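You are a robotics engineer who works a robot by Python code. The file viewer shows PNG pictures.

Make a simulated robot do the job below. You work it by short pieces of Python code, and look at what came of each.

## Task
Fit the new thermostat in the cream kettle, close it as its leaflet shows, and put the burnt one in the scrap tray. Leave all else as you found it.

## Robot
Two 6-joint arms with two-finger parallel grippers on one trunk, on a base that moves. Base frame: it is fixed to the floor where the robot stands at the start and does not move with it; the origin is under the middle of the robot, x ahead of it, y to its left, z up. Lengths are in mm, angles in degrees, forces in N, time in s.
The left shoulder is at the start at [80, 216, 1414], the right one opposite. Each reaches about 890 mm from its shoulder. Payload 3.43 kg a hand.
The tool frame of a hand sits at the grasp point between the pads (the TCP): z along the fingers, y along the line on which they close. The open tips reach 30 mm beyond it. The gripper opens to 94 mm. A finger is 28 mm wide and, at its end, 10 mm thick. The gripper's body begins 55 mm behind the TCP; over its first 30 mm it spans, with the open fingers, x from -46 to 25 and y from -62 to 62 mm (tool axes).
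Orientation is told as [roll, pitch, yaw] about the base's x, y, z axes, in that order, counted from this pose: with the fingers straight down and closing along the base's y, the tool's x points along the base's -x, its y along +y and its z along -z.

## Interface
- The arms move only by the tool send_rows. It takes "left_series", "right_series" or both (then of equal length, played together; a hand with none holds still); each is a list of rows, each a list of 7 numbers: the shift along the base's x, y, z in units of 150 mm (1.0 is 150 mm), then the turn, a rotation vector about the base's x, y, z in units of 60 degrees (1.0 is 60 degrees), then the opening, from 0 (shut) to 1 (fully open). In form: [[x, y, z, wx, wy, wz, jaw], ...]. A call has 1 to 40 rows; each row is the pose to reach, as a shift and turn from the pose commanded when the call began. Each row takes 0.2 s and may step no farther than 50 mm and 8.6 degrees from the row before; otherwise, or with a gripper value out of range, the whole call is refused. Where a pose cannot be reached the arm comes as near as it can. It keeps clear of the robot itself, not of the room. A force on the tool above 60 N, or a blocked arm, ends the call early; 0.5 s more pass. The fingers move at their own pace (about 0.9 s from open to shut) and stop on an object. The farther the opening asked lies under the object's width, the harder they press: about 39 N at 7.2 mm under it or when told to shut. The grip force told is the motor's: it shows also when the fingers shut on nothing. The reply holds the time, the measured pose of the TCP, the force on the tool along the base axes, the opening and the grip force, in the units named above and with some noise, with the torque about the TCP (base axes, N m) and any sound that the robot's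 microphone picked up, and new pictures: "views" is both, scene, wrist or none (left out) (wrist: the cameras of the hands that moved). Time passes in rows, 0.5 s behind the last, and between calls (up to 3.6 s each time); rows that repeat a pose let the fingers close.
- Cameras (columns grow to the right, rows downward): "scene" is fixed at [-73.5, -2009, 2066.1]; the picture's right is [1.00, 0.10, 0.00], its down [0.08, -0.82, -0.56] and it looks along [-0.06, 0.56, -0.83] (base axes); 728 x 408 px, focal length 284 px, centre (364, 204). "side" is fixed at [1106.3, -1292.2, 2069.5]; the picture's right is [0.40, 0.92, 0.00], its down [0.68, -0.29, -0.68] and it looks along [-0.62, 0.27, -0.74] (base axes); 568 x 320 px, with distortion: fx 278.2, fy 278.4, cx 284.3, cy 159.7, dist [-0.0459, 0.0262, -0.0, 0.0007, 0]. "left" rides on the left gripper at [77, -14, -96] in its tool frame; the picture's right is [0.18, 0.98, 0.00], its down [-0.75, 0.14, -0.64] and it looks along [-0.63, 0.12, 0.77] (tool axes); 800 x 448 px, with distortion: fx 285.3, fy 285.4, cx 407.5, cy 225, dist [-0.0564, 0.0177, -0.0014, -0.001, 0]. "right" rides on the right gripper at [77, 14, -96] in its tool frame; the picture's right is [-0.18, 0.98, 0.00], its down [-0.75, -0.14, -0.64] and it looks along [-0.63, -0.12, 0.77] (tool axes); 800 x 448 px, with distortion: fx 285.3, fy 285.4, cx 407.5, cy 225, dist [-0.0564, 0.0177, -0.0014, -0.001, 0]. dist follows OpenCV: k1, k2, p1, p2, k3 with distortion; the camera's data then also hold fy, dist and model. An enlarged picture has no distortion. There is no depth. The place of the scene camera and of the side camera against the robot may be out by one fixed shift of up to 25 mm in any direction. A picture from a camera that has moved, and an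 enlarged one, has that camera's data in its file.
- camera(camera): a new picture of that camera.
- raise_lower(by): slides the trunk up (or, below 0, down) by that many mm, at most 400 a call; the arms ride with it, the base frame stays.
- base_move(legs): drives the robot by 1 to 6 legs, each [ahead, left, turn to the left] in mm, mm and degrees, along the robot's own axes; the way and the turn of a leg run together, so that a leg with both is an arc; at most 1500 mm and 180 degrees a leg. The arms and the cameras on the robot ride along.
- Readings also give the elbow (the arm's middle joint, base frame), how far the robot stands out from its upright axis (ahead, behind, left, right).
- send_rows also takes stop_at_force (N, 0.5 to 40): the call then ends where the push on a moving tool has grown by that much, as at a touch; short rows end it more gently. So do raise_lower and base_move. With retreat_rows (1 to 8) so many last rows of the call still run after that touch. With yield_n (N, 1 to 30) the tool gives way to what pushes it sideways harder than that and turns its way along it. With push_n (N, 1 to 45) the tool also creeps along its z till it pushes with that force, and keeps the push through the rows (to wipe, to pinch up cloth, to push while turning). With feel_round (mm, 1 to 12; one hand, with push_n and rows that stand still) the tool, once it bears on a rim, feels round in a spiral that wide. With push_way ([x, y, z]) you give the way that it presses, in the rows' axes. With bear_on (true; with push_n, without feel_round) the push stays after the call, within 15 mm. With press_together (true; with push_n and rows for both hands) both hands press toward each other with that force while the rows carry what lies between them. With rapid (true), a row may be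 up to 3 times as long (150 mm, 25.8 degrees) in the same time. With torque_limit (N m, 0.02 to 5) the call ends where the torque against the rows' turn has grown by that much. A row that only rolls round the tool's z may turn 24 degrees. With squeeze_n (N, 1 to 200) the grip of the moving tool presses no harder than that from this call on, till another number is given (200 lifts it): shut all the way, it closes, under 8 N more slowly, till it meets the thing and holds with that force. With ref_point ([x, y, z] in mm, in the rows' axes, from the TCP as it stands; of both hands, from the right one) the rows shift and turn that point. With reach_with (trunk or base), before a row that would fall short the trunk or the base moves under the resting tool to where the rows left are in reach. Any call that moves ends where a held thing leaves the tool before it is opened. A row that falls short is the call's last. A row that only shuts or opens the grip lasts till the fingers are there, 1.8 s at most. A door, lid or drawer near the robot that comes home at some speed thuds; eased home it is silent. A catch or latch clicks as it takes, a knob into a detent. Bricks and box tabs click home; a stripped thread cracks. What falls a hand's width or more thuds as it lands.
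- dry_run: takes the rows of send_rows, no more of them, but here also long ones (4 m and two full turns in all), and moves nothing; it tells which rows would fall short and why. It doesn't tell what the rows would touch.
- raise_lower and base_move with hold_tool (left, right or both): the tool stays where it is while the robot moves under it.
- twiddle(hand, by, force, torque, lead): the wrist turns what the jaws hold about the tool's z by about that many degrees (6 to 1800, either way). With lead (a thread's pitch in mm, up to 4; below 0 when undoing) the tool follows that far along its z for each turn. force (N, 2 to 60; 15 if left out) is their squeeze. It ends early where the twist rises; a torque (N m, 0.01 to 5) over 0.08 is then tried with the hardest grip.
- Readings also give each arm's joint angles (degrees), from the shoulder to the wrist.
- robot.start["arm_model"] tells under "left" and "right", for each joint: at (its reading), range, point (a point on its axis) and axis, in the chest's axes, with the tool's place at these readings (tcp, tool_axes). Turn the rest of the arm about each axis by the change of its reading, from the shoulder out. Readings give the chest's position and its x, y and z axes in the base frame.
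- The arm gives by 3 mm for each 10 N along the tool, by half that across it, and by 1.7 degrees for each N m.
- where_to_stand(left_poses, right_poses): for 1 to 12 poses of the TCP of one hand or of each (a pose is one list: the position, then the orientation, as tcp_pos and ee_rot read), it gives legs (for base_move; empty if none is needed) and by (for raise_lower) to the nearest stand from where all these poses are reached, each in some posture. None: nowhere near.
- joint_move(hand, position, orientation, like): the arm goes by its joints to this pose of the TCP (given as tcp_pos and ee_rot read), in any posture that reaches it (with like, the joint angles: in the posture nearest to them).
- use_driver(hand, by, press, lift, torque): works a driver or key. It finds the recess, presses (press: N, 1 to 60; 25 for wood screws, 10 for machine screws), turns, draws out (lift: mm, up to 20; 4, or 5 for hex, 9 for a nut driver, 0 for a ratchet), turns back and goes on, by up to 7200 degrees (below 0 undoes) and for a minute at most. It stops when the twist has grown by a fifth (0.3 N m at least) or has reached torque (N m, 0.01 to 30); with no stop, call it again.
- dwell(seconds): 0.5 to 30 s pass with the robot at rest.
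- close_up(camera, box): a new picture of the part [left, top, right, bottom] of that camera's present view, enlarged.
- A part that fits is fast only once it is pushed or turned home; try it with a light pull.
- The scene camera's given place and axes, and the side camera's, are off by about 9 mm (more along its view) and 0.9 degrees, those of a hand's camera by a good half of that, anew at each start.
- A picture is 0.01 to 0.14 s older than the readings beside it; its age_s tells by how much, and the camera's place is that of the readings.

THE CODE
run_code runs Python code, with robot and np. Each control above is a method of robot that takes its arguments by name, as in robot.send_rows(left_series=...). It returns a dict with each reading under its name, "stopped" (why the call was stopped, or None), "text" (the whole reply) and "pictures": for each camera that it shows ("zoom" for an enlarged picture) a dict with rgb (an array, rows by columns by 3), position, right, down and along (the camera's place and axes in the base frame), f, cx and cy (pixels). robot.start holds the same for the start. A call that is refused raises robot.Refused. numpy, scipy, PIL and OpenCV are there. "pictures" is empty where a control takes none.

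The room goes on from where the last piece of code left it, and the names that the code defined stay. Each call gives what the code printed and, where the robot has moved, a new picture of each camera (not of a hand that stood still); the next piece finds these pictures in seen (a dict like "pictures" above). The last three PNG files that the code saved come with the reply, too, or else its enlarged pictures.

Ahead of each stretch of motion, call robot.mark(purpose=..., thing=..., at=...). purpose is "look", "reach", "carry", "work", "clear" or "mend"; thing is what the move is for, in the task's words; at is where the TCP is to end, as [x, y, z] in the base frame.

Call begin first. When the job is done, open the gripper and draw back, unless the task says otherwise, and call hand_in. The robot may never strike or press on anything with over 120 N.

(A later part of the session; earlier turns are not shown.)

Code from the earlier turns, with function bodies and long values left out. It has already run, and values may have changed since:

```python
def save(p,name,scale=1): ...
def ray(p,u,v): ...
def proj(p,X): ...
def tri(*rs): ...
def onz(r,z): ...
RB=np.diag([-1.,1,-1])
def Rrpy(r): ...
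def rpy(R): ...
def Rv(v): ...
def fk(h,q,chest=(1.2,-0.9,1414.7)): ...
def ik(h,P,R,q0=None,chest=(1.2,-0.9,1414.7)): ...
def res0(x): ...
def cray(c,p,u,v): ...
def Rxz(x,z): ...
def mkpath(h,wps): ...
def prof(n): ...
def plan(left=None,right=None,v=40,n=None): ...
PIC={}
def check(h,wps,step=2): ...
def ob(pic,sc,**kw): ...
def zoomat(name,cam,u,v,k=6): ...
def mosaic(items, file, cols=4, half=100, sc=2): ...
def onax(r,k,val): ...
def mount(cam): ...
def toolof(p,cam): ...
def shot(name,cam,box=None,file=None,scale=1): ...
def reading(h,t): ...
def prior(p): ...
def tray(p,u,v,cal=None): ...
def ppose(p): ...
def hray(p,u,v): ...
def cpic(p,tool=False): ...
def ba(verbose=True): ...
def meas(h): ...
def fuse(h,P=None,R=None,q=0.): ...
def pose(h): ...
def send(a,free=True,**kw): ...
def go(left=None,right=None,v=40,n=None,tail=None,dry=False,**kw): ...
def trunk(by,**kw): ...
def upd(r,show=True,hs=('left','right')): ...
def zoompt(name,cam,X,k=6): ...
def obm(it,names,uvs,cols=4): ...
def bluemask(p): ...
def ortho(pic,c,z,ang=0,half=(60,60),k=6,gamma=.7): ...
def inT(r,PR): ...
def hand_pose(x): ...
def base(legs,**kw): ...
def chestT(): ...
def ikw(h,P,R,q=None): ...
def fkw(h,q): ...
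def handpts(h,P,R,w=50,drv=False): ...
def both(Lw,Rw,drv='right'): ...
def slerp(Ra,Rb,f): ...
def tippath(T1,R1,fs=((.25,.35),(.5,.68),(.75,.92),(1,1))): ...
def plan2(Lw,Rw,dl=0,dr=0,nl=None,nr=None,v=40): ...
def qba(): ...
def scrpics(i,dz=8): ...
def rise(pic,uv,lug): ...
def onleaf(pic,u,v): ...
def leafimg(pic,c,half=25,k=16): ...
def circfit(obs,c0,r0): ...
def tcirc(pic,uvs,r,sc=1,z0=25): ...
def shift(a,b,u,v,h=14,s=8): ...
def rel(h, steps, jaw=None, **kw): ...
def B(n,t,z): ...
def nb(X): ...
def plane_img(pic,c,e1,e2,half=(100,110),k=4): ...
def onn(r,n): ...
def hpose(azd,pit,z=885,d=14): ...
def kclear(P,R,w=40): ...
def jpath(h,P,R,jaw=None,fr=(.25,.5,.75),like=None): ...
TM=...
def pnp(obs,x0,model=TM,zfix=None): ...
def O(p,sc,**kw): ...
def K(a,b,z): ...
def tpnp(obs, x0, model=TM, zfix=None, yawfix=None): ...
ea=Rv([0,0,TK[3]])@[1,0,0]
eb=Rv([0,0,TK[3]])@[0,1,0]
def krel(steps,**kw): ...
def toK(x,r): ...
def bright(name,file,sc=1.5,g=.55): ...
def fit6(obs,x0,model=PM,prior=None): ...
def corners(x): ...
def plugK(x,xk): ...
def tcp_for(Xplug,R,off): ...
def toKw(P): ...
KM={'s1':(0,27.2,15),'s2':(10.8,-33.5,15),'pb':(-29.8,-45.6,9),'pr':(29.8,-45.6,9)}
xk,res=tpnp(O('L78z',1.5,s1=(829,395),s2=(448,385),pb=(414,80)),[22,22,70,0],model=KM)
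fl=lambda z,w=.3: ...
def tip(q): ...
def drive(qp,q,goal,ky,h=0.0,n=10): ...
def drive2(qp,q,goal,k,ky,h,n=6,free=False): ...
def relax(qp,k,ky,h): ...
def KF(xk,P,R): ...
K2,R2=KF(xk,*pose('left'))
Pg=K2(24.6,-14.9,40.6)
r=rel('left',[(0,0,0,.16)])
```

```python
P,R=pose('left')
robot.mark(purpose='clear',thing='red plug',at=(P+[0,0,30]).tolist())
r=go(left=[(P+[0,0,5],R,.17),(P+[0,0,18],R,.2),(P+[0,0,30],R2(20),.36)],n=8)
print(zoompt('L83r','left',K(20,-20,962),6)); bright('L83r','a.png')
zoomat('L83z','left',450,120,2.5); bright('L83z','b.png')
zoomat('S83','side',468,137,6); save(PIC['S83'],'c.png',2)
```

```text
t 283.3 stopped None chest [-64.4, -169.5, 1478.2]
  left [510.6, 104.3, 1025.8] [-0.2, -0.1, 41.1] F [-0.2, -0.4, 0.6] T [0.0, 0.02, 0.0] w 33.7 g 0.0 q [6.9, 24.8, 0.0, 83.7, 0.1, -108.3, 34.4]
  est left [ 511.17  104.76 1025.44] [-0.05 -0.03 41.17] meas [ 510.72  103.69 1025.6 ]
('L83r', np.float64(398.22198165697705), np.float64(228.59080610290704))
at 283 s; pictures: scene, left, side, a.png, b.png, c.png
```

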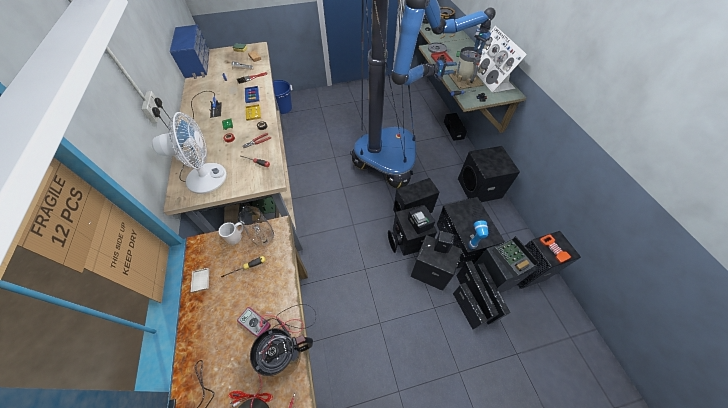

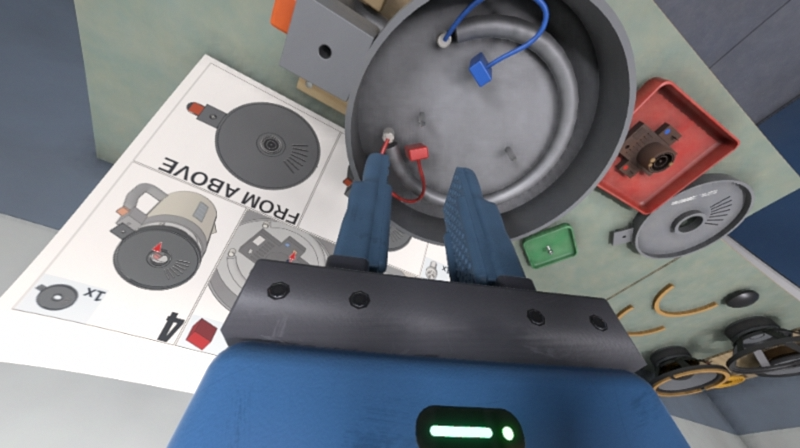

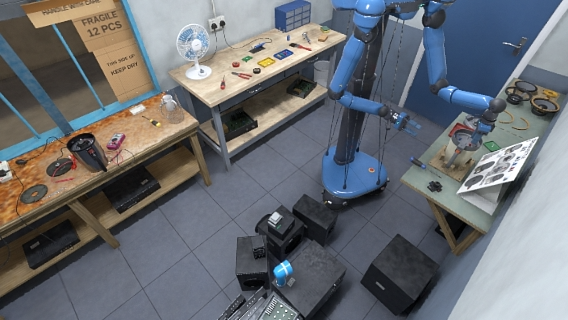

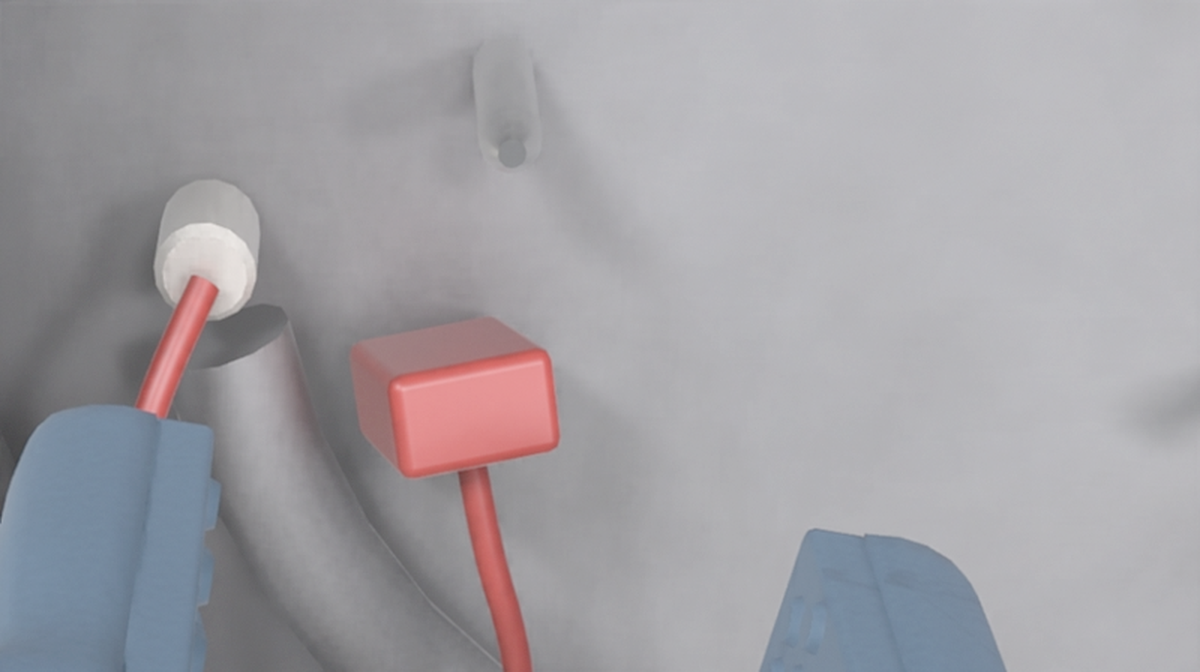

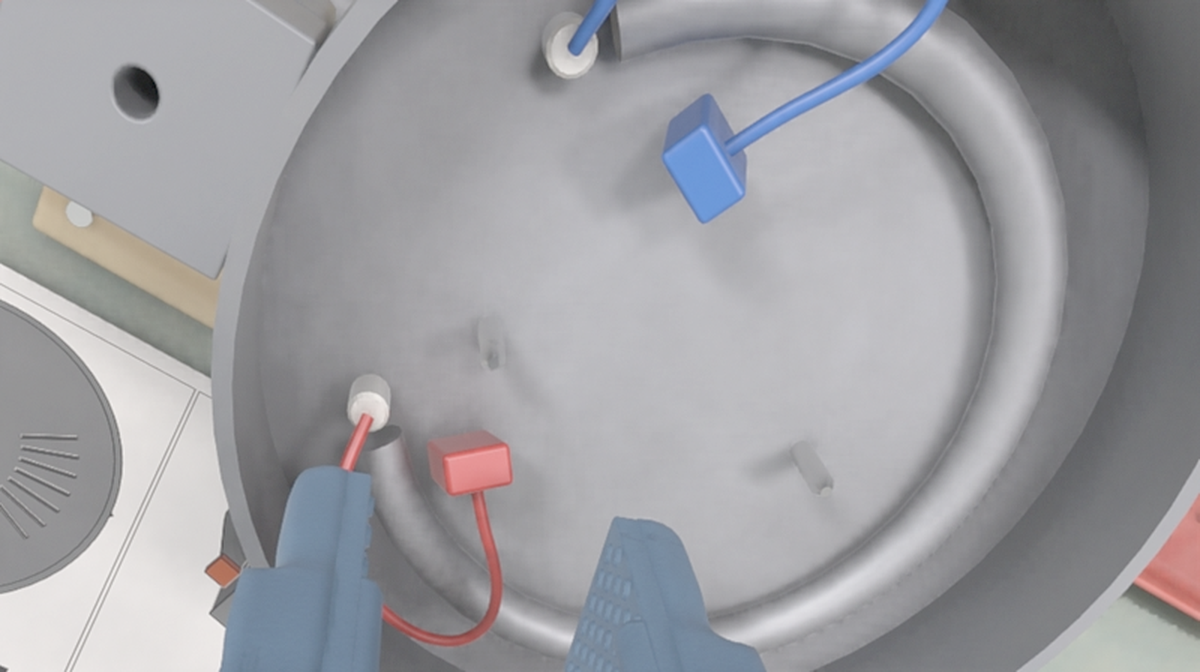

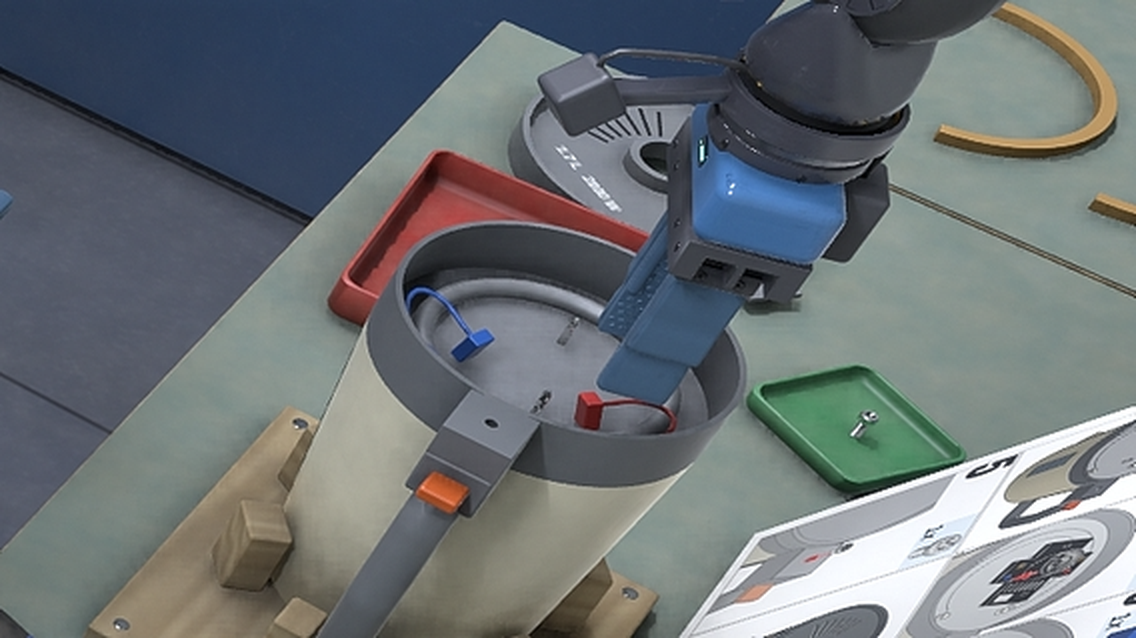

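```python
xk,res=tpnp(O('L83z',1.5,s1=(826,490),s2=(493,364),pb=(572,53),pr=(367,409)),[22,22,70,-20],model=KM); print(xk,res); P,R=pose('left'); print(P+R@xk[:3],rpy(R)[2]+xk[3])
x,res=fit6(O('L83r',1.5,tfl=(392,382),tfr=(551,348),tkl=(405,481),tkr=(562,446),bfl=(349,344),bfr=(491,314)),[0,0,70,0,0,20],prior=fl(xk[2])); print(x,res); RPC=plugK(x,xk); print(RPC)
RN=Rrpy([0,0,2.55]); PN=np.array([580.56,-127.37,830.])
for dz in (80,100,120,140,160):
    print(1478-dz,ikw('left',PN+[0,0,dz],RN))
print(ikw('left',PN+[0,0,200],RN),nb(PN))
```

```text
[ 21.05  34.19  72.28 -19.96] [0.38 0.27 0.57 0.53]
[472.89 116.62 953.12] 21.212112703188854
[  0.95  -1.66  70.   -11.55 -14.88  18.18] [0.09 0.23 0.26 0.12 0.06 0.08]
{'tfl': array([ 26.99, -32.41,  17.23]), 'tfr': array([ 20.65, -23.92,  14.67]), 'tkl': array([ 31.94, -28.28,  18.68]), 'tkr': array([ 25.6 , -19.79,  16.12]), 'bfl': array([ 31.82, -33.15,   2.84]), 'bfr': array([ 25.49, -24.66,   0.28]), 'bkl': array([ 36.77, -29.02,   4.29]), 'bkr': array([ 30.43, -20.53,   1.72])}
1398 (array([-17. ,  52.4,   0. ,  12.5,  -0. , -64.1,  19.6]), 8.2)
1378 (array([-17. ,  51.6,   0. ,  17.5,  -0. , -69.2,  19.6]), 0.0)
1358 (array([-17. ,  46.1,   0. ,  32.6,  -0. , -78.7,  19.6]), 0.0)
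1338 (array([-17. ,  44. ,   0. ,  40.2,  -0. , -84.3,  19.6]), 0.0)
1318 (array([-17. ,  43. ,   0. ,  45.9,  -0. , -88.9,  19.6]), 0.0)
(array([-17. ,  42.3,   0. ,  54.4,  -0. , -96.6,  19.6]), 0.0) [ 498.34 -323.93  830.  ]
at 283 s; pictures: none, as the robot has not moved
```

```python
wp=[((522,70,1037),R2(12),.42),((552,-30,1034),Rrpy([0,0,16]),.5),((578,-120,1003),Rrpy([0,0,3.5]),.5),(PN+[0,0,150],RN,.5)]
t=robot.dry_run(**plan(left=wp))['text']; print(t); both(wp,None,drv=None)
if t.startswith('every'):
    robot.mark(purpose='reach',thing='new thermostat',at=PN.tolist())
    r=go(left=wp)
    r=trunk(-125)
    zoomat('L84z','left',420,140,2.5); bright('L84z','a.png',g=.45)
```

```text
every row is in reach
[(197, [114.0, -213.0, 1016.0]), (190, [114.0, -213.0, 1016.0]), (175, [114.0, -213.0, 1016.0]), (163, [114.0, -213.0, 1016.0]), (156, [114.0, -213.0, 1016.0]), (151, [114.0, -213.0, 1016.0]), (149, [114.0, -213.0, 1016.0]), (145, [114.0, -213.0, 1016.0]), (142, [114.0, -213.0, 1016.0])]
t 285.5 stopped None chest [-64.4, -169.3, 1478.2]
  left [580.6, -128.4, 979.0] [0.2, -0.2, 2.7] F [0.6, -0.3, -0.2] T [-0.02, 0.01, -0.02] w 46.3 g 0.1 q [-17.0, 43.5, 0.0, 42.9, -0.3, -86.3, 19.8]
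  est left [ 581.13 -127.75  978.81] [ 0.17 -0.13  2.67] meas [ 581.23 -127.82  978.6 ]
t 287.6 stopped None chest [-65.2, -169.9, 1354.6]
  left [581.2, -127.1, 855.2] [0.2, -0.3, 2.8] F [0.0, -1.4, -0.2] T [0.01, 0.02, 0.01] w 46.3 g 0.1 q [-16.9, 43.4, 0.0, 43.1, -0.2, -86.4, 19.8]
  right [306.1, -142.2, 877.1] [-86.1, -0.5, 110.4] F [0.0, 0.8, 0.2] T [-0.03, 0.02, 0.03] w 44.1 g 0.0 q [-60.2, -21.7, 0.0, 97.9, -100.3, -40.4, 17.3]
at 288 s; pictures: scene, right, left, side, a.png
```

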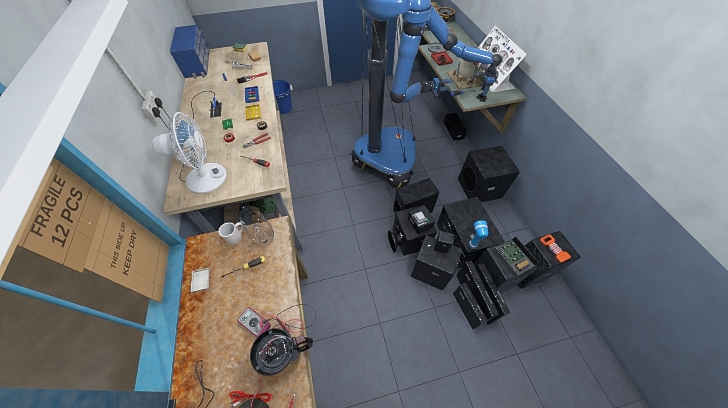

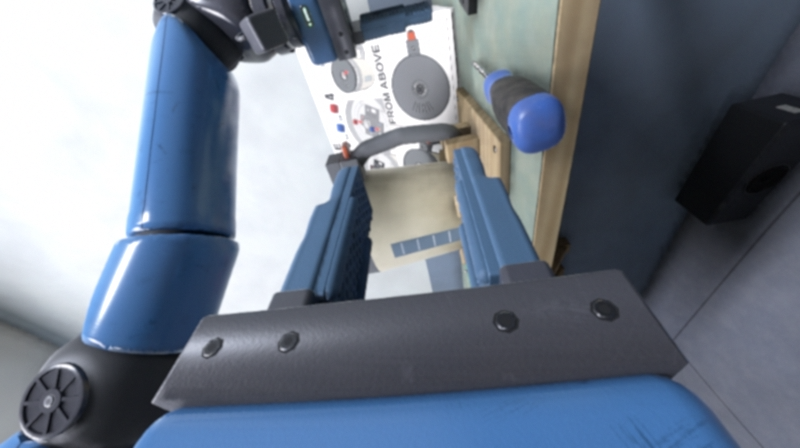

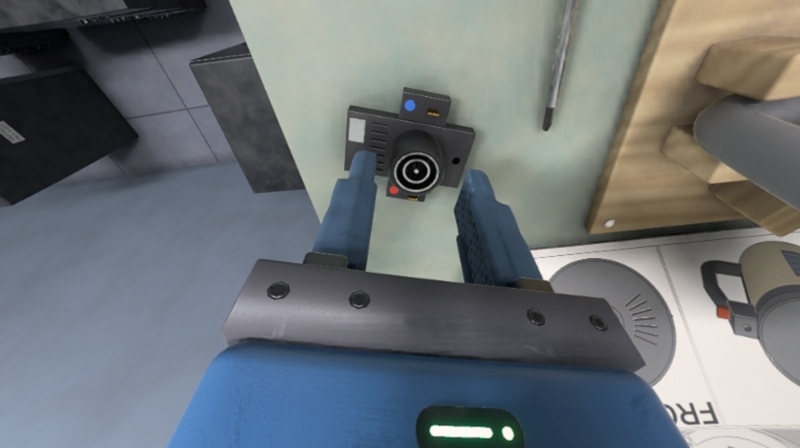

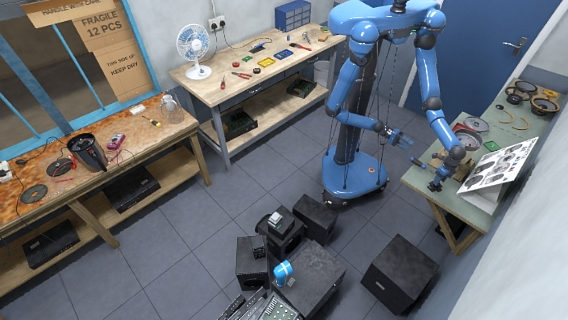

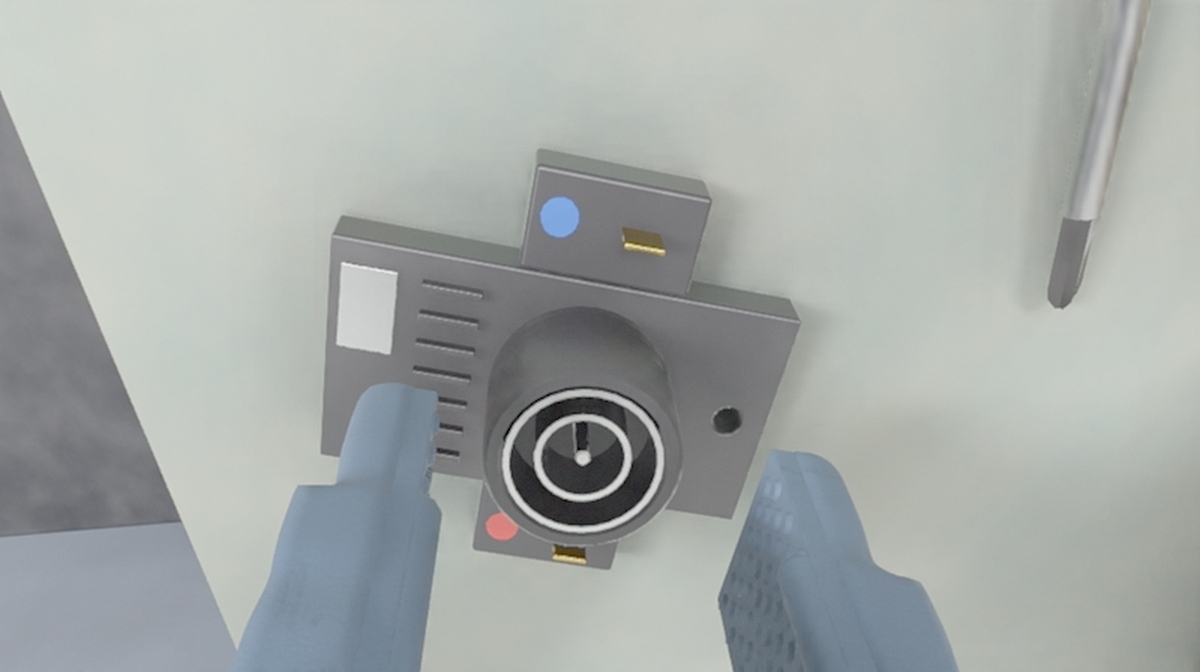

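```python
xn,res=tpnp(O('L84z',1.5,pin=(583,458),tc1=(801,321),tc6=(732,519),tc4=(331,235),tc5=(319,454),tc2=(711,199),tc3=(536,165),h1=(727,420)),[0,0,75,0]); print(xn,res)
P,R=pose('left'); C=P+R@xn[:3]; yw=rpy(R)[2]+xn[3]; print(C,yw)
assert res.max()<.8 and np.linalg.norm(C[:2]-PN[:2])<5
PN=np.r_[C[:2],829.6]; RN=Rrpy([0,0,yw])
r=go(left=[(PN+[0,0,12],RN,.48),(PN,RN,.44)],n=6,stop_at_force=5)
zoomat('L85z','left',420,140,2.5); bright('L85z','a.png',g=.45)
if not r['stopped']:
    r=rel('left',[(0,0,0,0)],squeeze_n=200)
    zoomat('L86z','left',420,140,2.5); bright('L86z','b.png',g=.45)
```

```text
[ 0.87 -0.63 73.52  0.16] [0.17 0.18 0.15 0.28 0.17 0.05 0.16 0.2 ]
[ 580.59 -127.87  781.04] 2.870705669886732
t 289.6 stopped None chest [-65.0, -169.9, 1354.6]
  left [580.8, -127.9, 828.6] [-0.1, 0.2, 2.6] F [0.2, -0.2, 0.0] T [-0.01, 0.01, 0.0] w 40.6 g 0.0 q [-16.9, 46.0, 0.0, 33.2, 0.2, -79.4, 19.6]
  est left [ 580.88 -128.04  828.68] [-0.06  0.11  2.74] meas [ 581.14 -128.19  827.85]
t 290.2 stopped None chest [-64.8, -169.9, 1354.6]
  left [581.0, -127.9, 829.1] [-0.1, 0.2, 2.6] F [0.3, 0.7, 0.4] T [-0.02, 0.04, 0.01] w 30.6 g 39.2 q [-16.9, 46.0, 0.0, 33.3, 0.2, -79.5, 19.6]
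  * left_mean force: [0.33, -0.09, -0.35]
  * right_mean force: [-0.34, -0.23, -0.39]
  est left [ 581.06 -128.08  828.56] [-0.09  0.14  2.7 ] meas [ 581.37 -128.15  828.34]
at 290 s; pictures: scene, left, side, a.png, b.png
```

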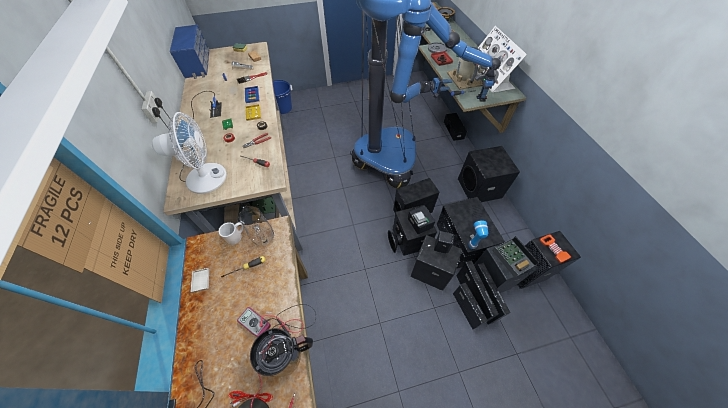

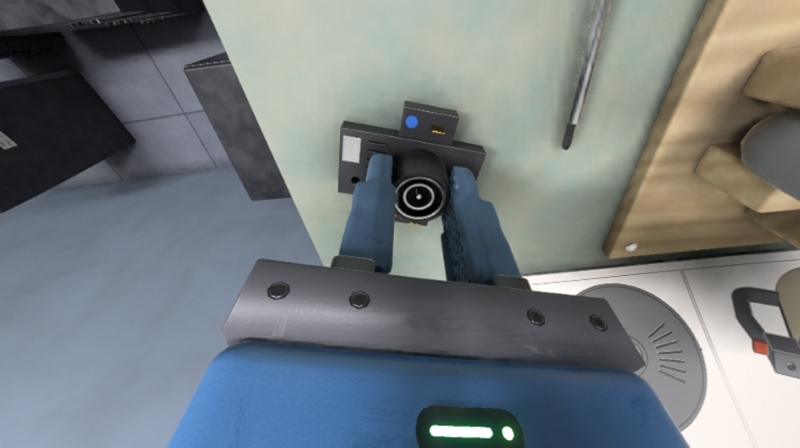

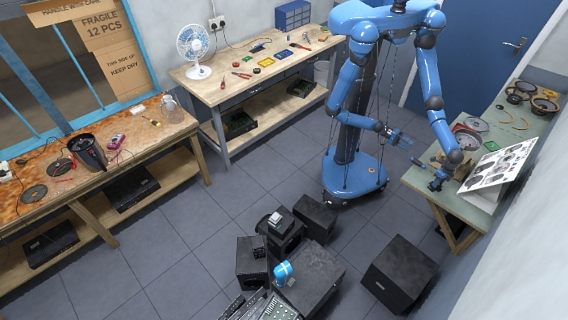

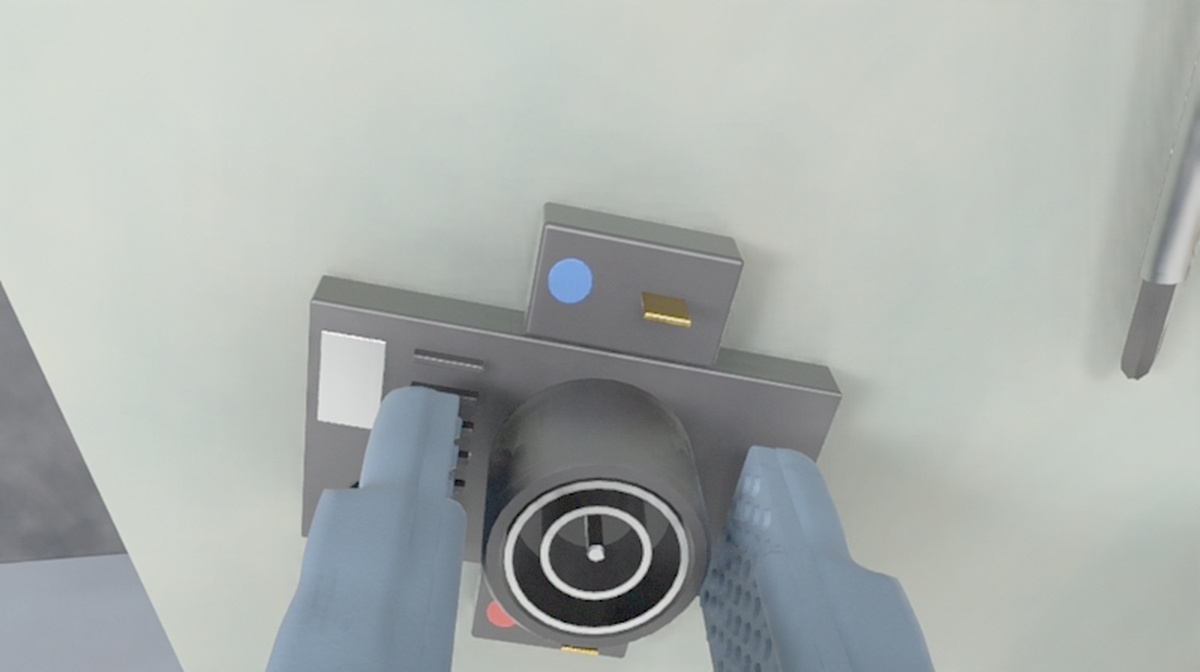

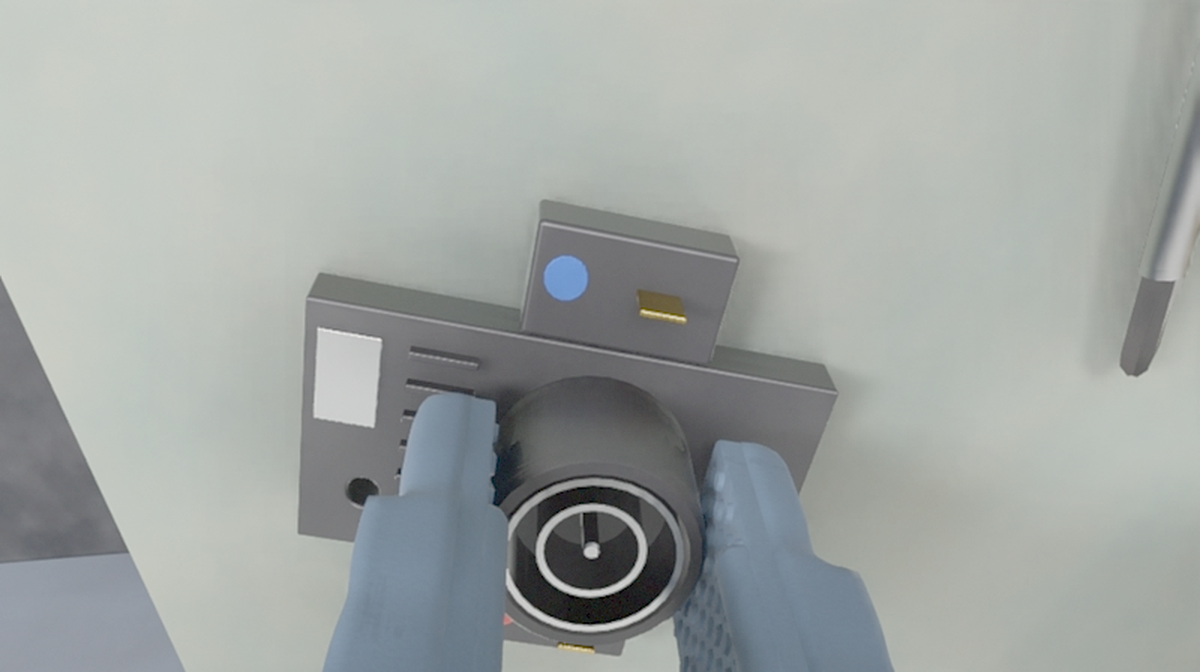

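```python
robot.mark(purpose='carry',thing='new thermostat',at=[472.9,116,1002])
r=trunk(140)
P,R=pose('left'); RT=Rrpy([0,0,21.7])
wp=[(P+[-4,10,45],Rrpy([0,0,4]),0),((548,-50,1050),Rrpy([0,0,10]),0),((490,75,1052),Rrpy([0,0,20]),0),((474.5,112,1043),RT,0),((472.9,116,1026),RT,0)]
t=robot.dry_run(**plan(left=wp))['text']; print(t)
if t.startswith('every'):
    r=go(left=wp,n=14)
    zoomat('L87z','left',420,140,2.5); bright('L87z','a.png')
    zoomat('S87','side',468,137,6); save(PIC['S87'],'c.png',2)
```

```text
t 292.6 stopped None chest [-63.7, -169.4, 1492.6]
  left [580.1, -126.9, 967.9] [-0.1, 0.2, 2.6] F [1.3, 0.1, -0.2] T [0.02, -0.03, -0.02] w 30.6 g 38.7 q [-16.9, 45.9, 0.0, 33.7, 0.2, -79.7, 19.6]
  right [307.4, -141.0, 1016.4] [-86.1, -0.5, 110.4] F [-0.6, -1.0, -0.2] T [0.0, 0.01, 0.01] w 44.1 g 0.1 q [-60.2, -21.7, 0.0, 97.9, -100.3, -40.3, 17.3]
every row is in reach
t 295.8 stopped None chest [-63.9, -169.4, 1492.6]
  left [472.9, 116.3, 1024.8] [-0.1, -0.3, 21.5] F [-0.5, 0.6, -0.5] T [-0.01, -0.02, -0.01] w 30.6 g 39.1 q [8.8, 18.4, 0.0, 91.0, -0.1, -109.1, 12.8]
  est left [ 473.17  115.73 1025.33] [-0.05 -0.18 21.52] meas [ 473.22  115.69 1025.23]
at 296 s; pictures: scene, right, left, side, a.png, c.png
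```

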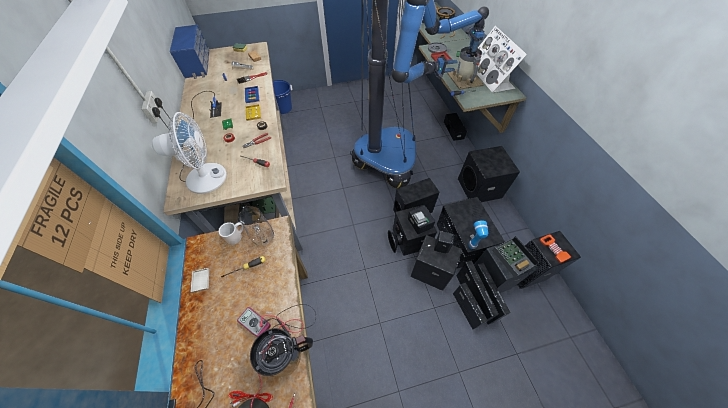

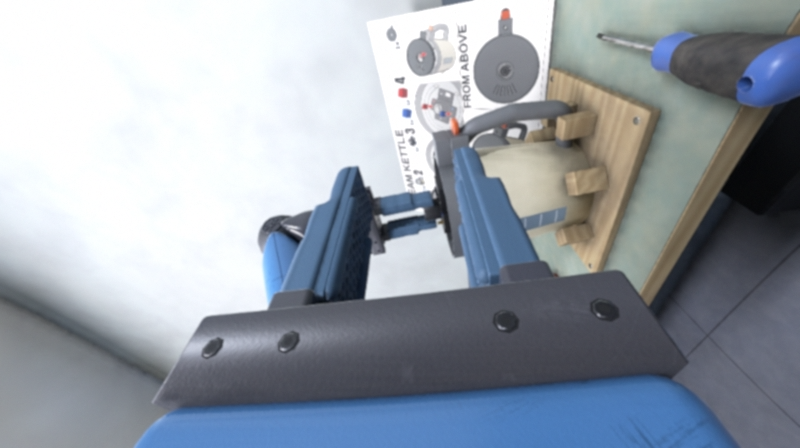

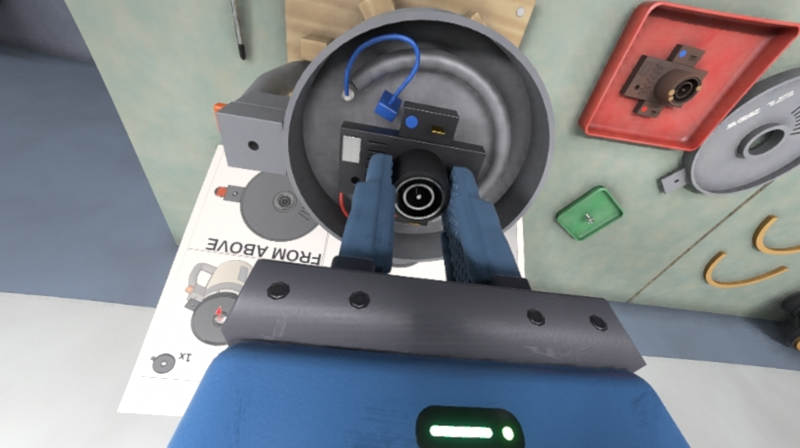

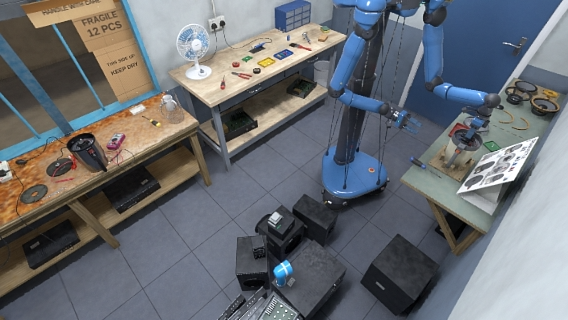

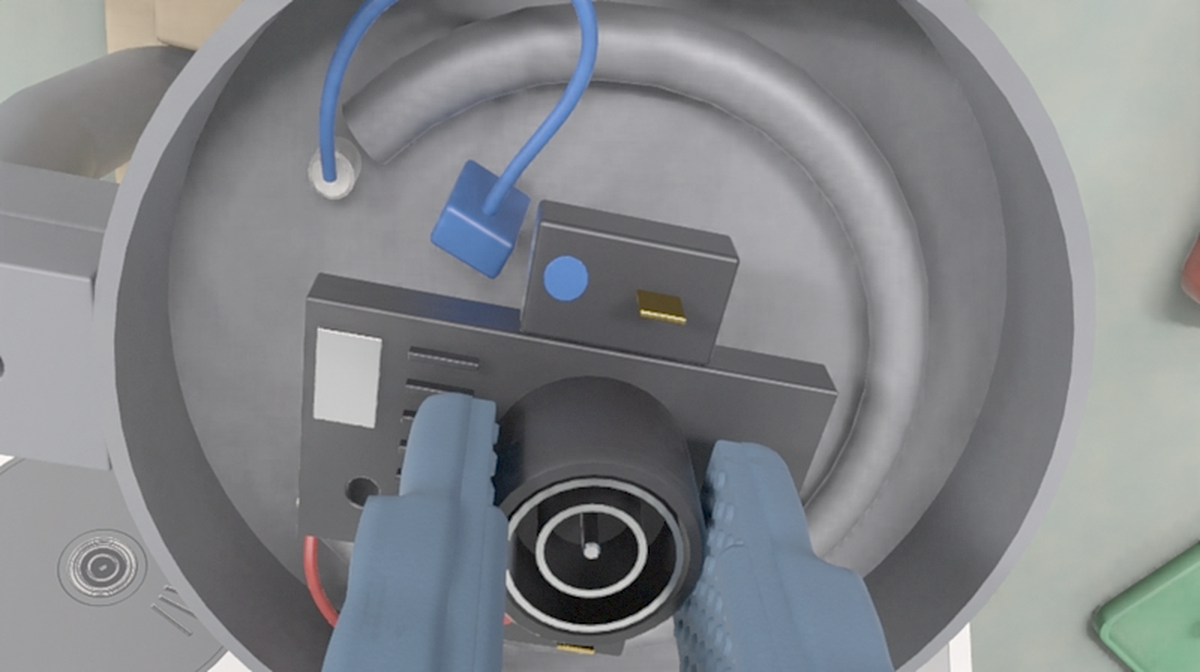

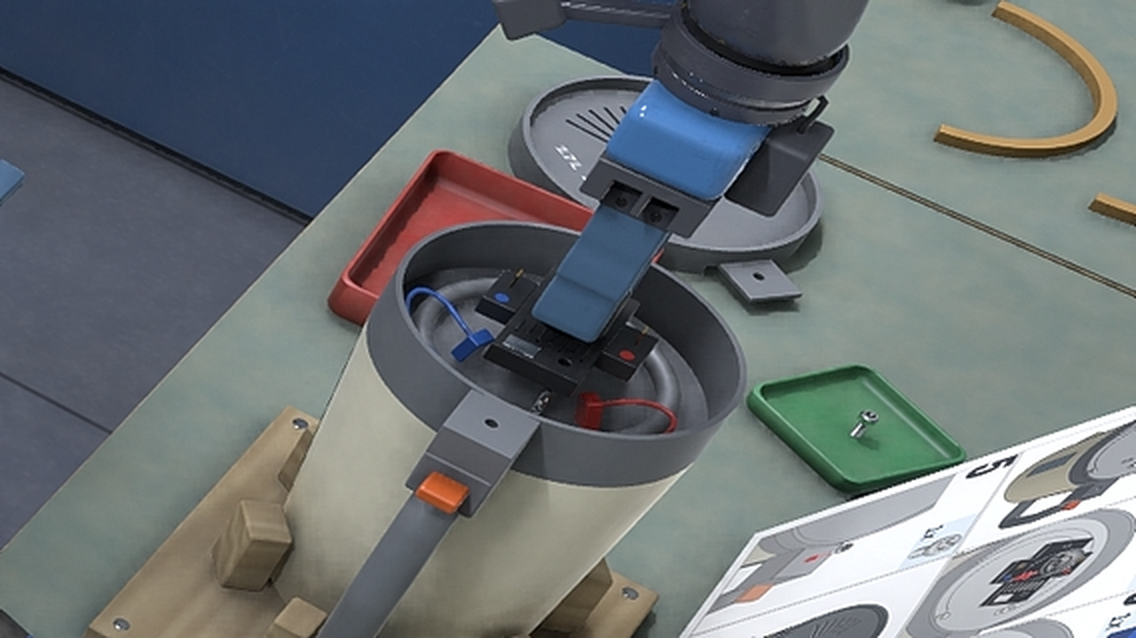

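```python
xg2,res=tpnp(O('L87z',1.5,pin=(592,550),tc1=(838,393),tc4=(306,296),tc5=(297,533),tc2=(739,259),tc3=(539,222),h2=(362,492)),[0,0,49,0]); print(xg2,res)
h=zoompt('L87h','left',(507,30.5,982),6); p=zoompt('L87p','left',K(-29.8,-45.6,962),6); print(h,p)
mosaic([h,p],'a.png',cols=2,half=90,sc=3)
print(zoompt('L87b','left',K(-27,-23,962),6)); bright('L87b','b.png')
print(zoompt('L87s','left',K(10.8,-33.5,970),6)); bright('L87s','c.png',g=.4)
xk78,res=tpnp(O('L78z',1.5,s1=(829,395),s2=(448,385)),[22,22,70,0],model=KM,zfix=70.4); print(xk78,res)
print('hole',onax(toK(xk78,tray('L78z',38/1.5,278/1.5)),2,29),'post',onax(toK(xk78,tray('L78b',237/1.5,217/1.5)),2,9))
```

```text
[ 0.77 -0.15 48.1  -0.2 ] [0.21 0.16 0.18 0.51 0.08 0.43 0.87]
('L87h', np.float64(407.89278195558643), np.float64(226.08449985559264)) ('L87p', np.float64(402.85903183192244), np.float64(228.53193710192875))
('L87b', np.float64(399.6531465409897), np.float64(226.59573277612333))
('L87s', np.float64(404.0415991762081), np.float64(226.33772397038763))
[21.64 21.79 70.39 -1.16] [0.09 0.09]
hole [  1.14 -92.29  29.  ] post [-29.18 -45.95   9.  ]
at 296 s; pictures: a.png, b.png, c.png
```

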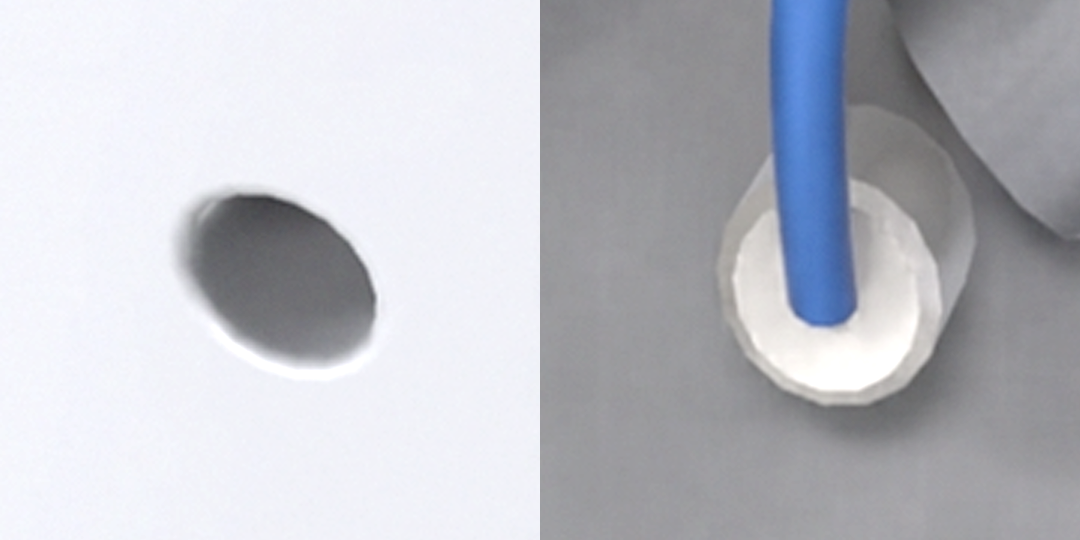

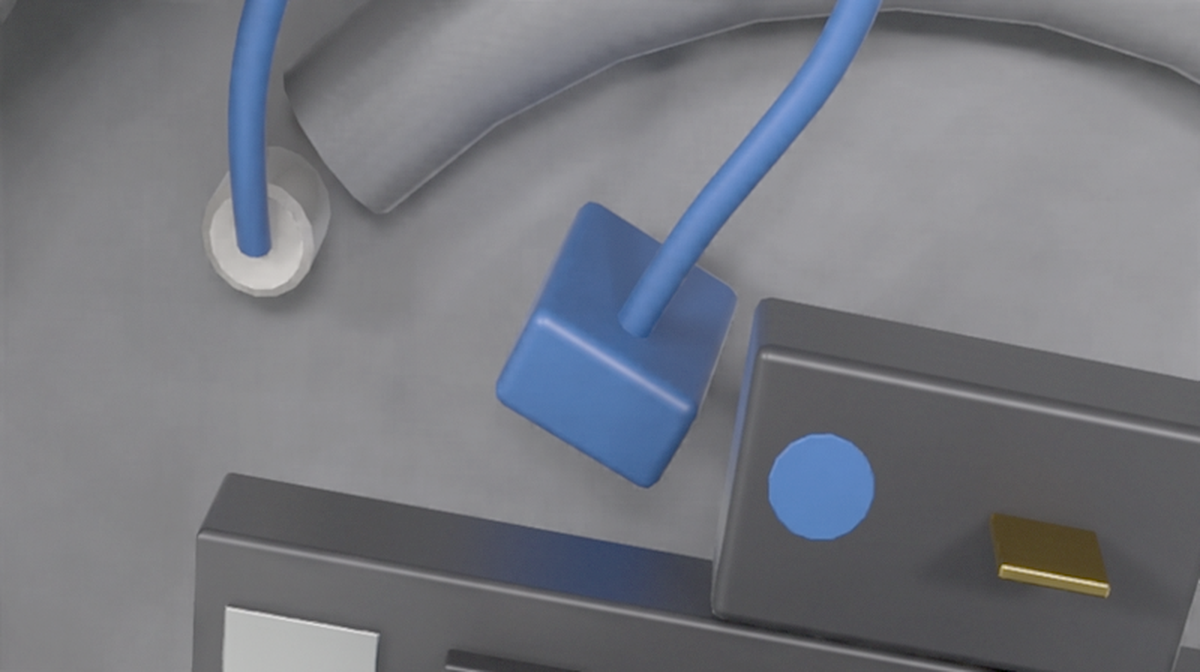

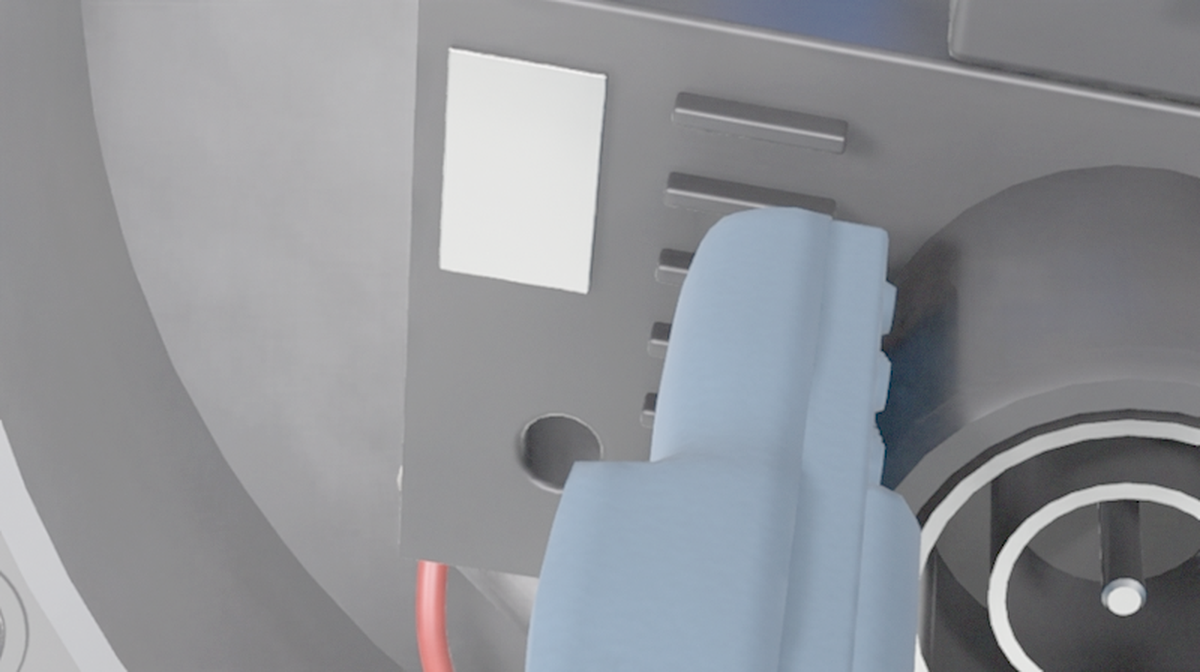

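```python
KM2=dict(KM); KM2['hole']=(1.14,-92.29,29); KM2['pb']=(-29.18,-45.95,9)
for n,(u,v,z_) in dict(tfl=(561,283,16.6),tfr=(721,389,17.2),tkl=(497,378,15.0),tkr=(653,488,15.6),bfl=(586,179,1.8),bfr=(738,286,2.4)).items():
    KM2[n]=onax(toK(xk78,tray('L78b',(u+.5)/1.5-.5,(v+.5)/1.5-.5)),2,z_)
obs=[('hole','L87h',h[1]+(277-270)/3,h[2]+(281-270)/3),('pb','L87p',p[1]+(826-810)/3,p[2]+(290-270)/3)]+O('L87b',1.5,tfl=(540,319),tfr=(698,411),tkl=(494,393),tkr=(650,491),bfl=(589,199),bfr=(738,292))
xk,res=tpnp(obs,[0,0,72,0],model=KM2); print(xk,res)
T=lambda x,v:x[:3]+RB@Rv([0,0,x[3]])@np.array(v,float)
print('studs',T(xk,KM['s1']),T(xk,KM['s2']))
print('holes',T(xg2,TM['h1']),onax(tray('L87s',561/1.5,453/1.5),2,38.5), onax(tray('L87s',561/1.5,453/1.5),2,39.5))
print('h1 on bench', onax(toK(xn,tray('L84z',727/1.5,420/1.5)),2,9.6))
```

```text
[-1.2   0.38 73.2  -0.99] [0.14 0.49 0.2  0.22 0.1  0.12 0.06 0.11]
studs [-1.68 27.57 58.2 ] [-11.42 -33.3   58.2 ]
holes [ 0.68 26.95 38.5 ] [ -9.56 -33.89  38.5 ] [-10.19 -33.98  39.5 ]
h1 on bench [-0.04 26.95  9.6 ]
at 296 s; pictures: none, as the robot has not moved
```

```python
P,R=pose('left'); Rn=Rrpy([0,0,rpy(R)[2]-.3]); Pc=P+.8*ea+.9*eb
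r=go(left=[(Pc+[0,0,-4],Rn,0),(Pc+[0,0,-10],Rn,0),(Pc+[0,0,-24],Rn,0)],n=16,stop_at_force=3)
zoomat('L88z','left',420,140,2.5); bright('L88z','a.png',g=.45)
print(zoompt('L88s','left',K(10.8,-33.5,965),6)); bright('L88s','b.png',g=.4)
zoomat('S88','side',468,137,6); save(PIC['S88'],'c.png',2)
```

```text
t 299.4 stopped None chest [-64.1, -169.0, 1492.6]
  left [473.5, 115.6, 1002.8] [0.1, 0.3, 21.6] F [0.3, -0.2, 0.0] T [0.0, 0.02, -0.02] w 30.6 g 39.3 q [8.8, 18.2, 0.0, 87.1, -0.2, -105.5, 12.8]
  est left [ 473.84  116.55 1001.89] [ 0.09  0.13 21.37] meas [ 474.11  116.22 1002.47]
('L88s', np.float64(402.5112582288262), np.float64(224.47410112297985))
at 299 s; pictures: scene, left, side, a.png, b.png, c.png
```

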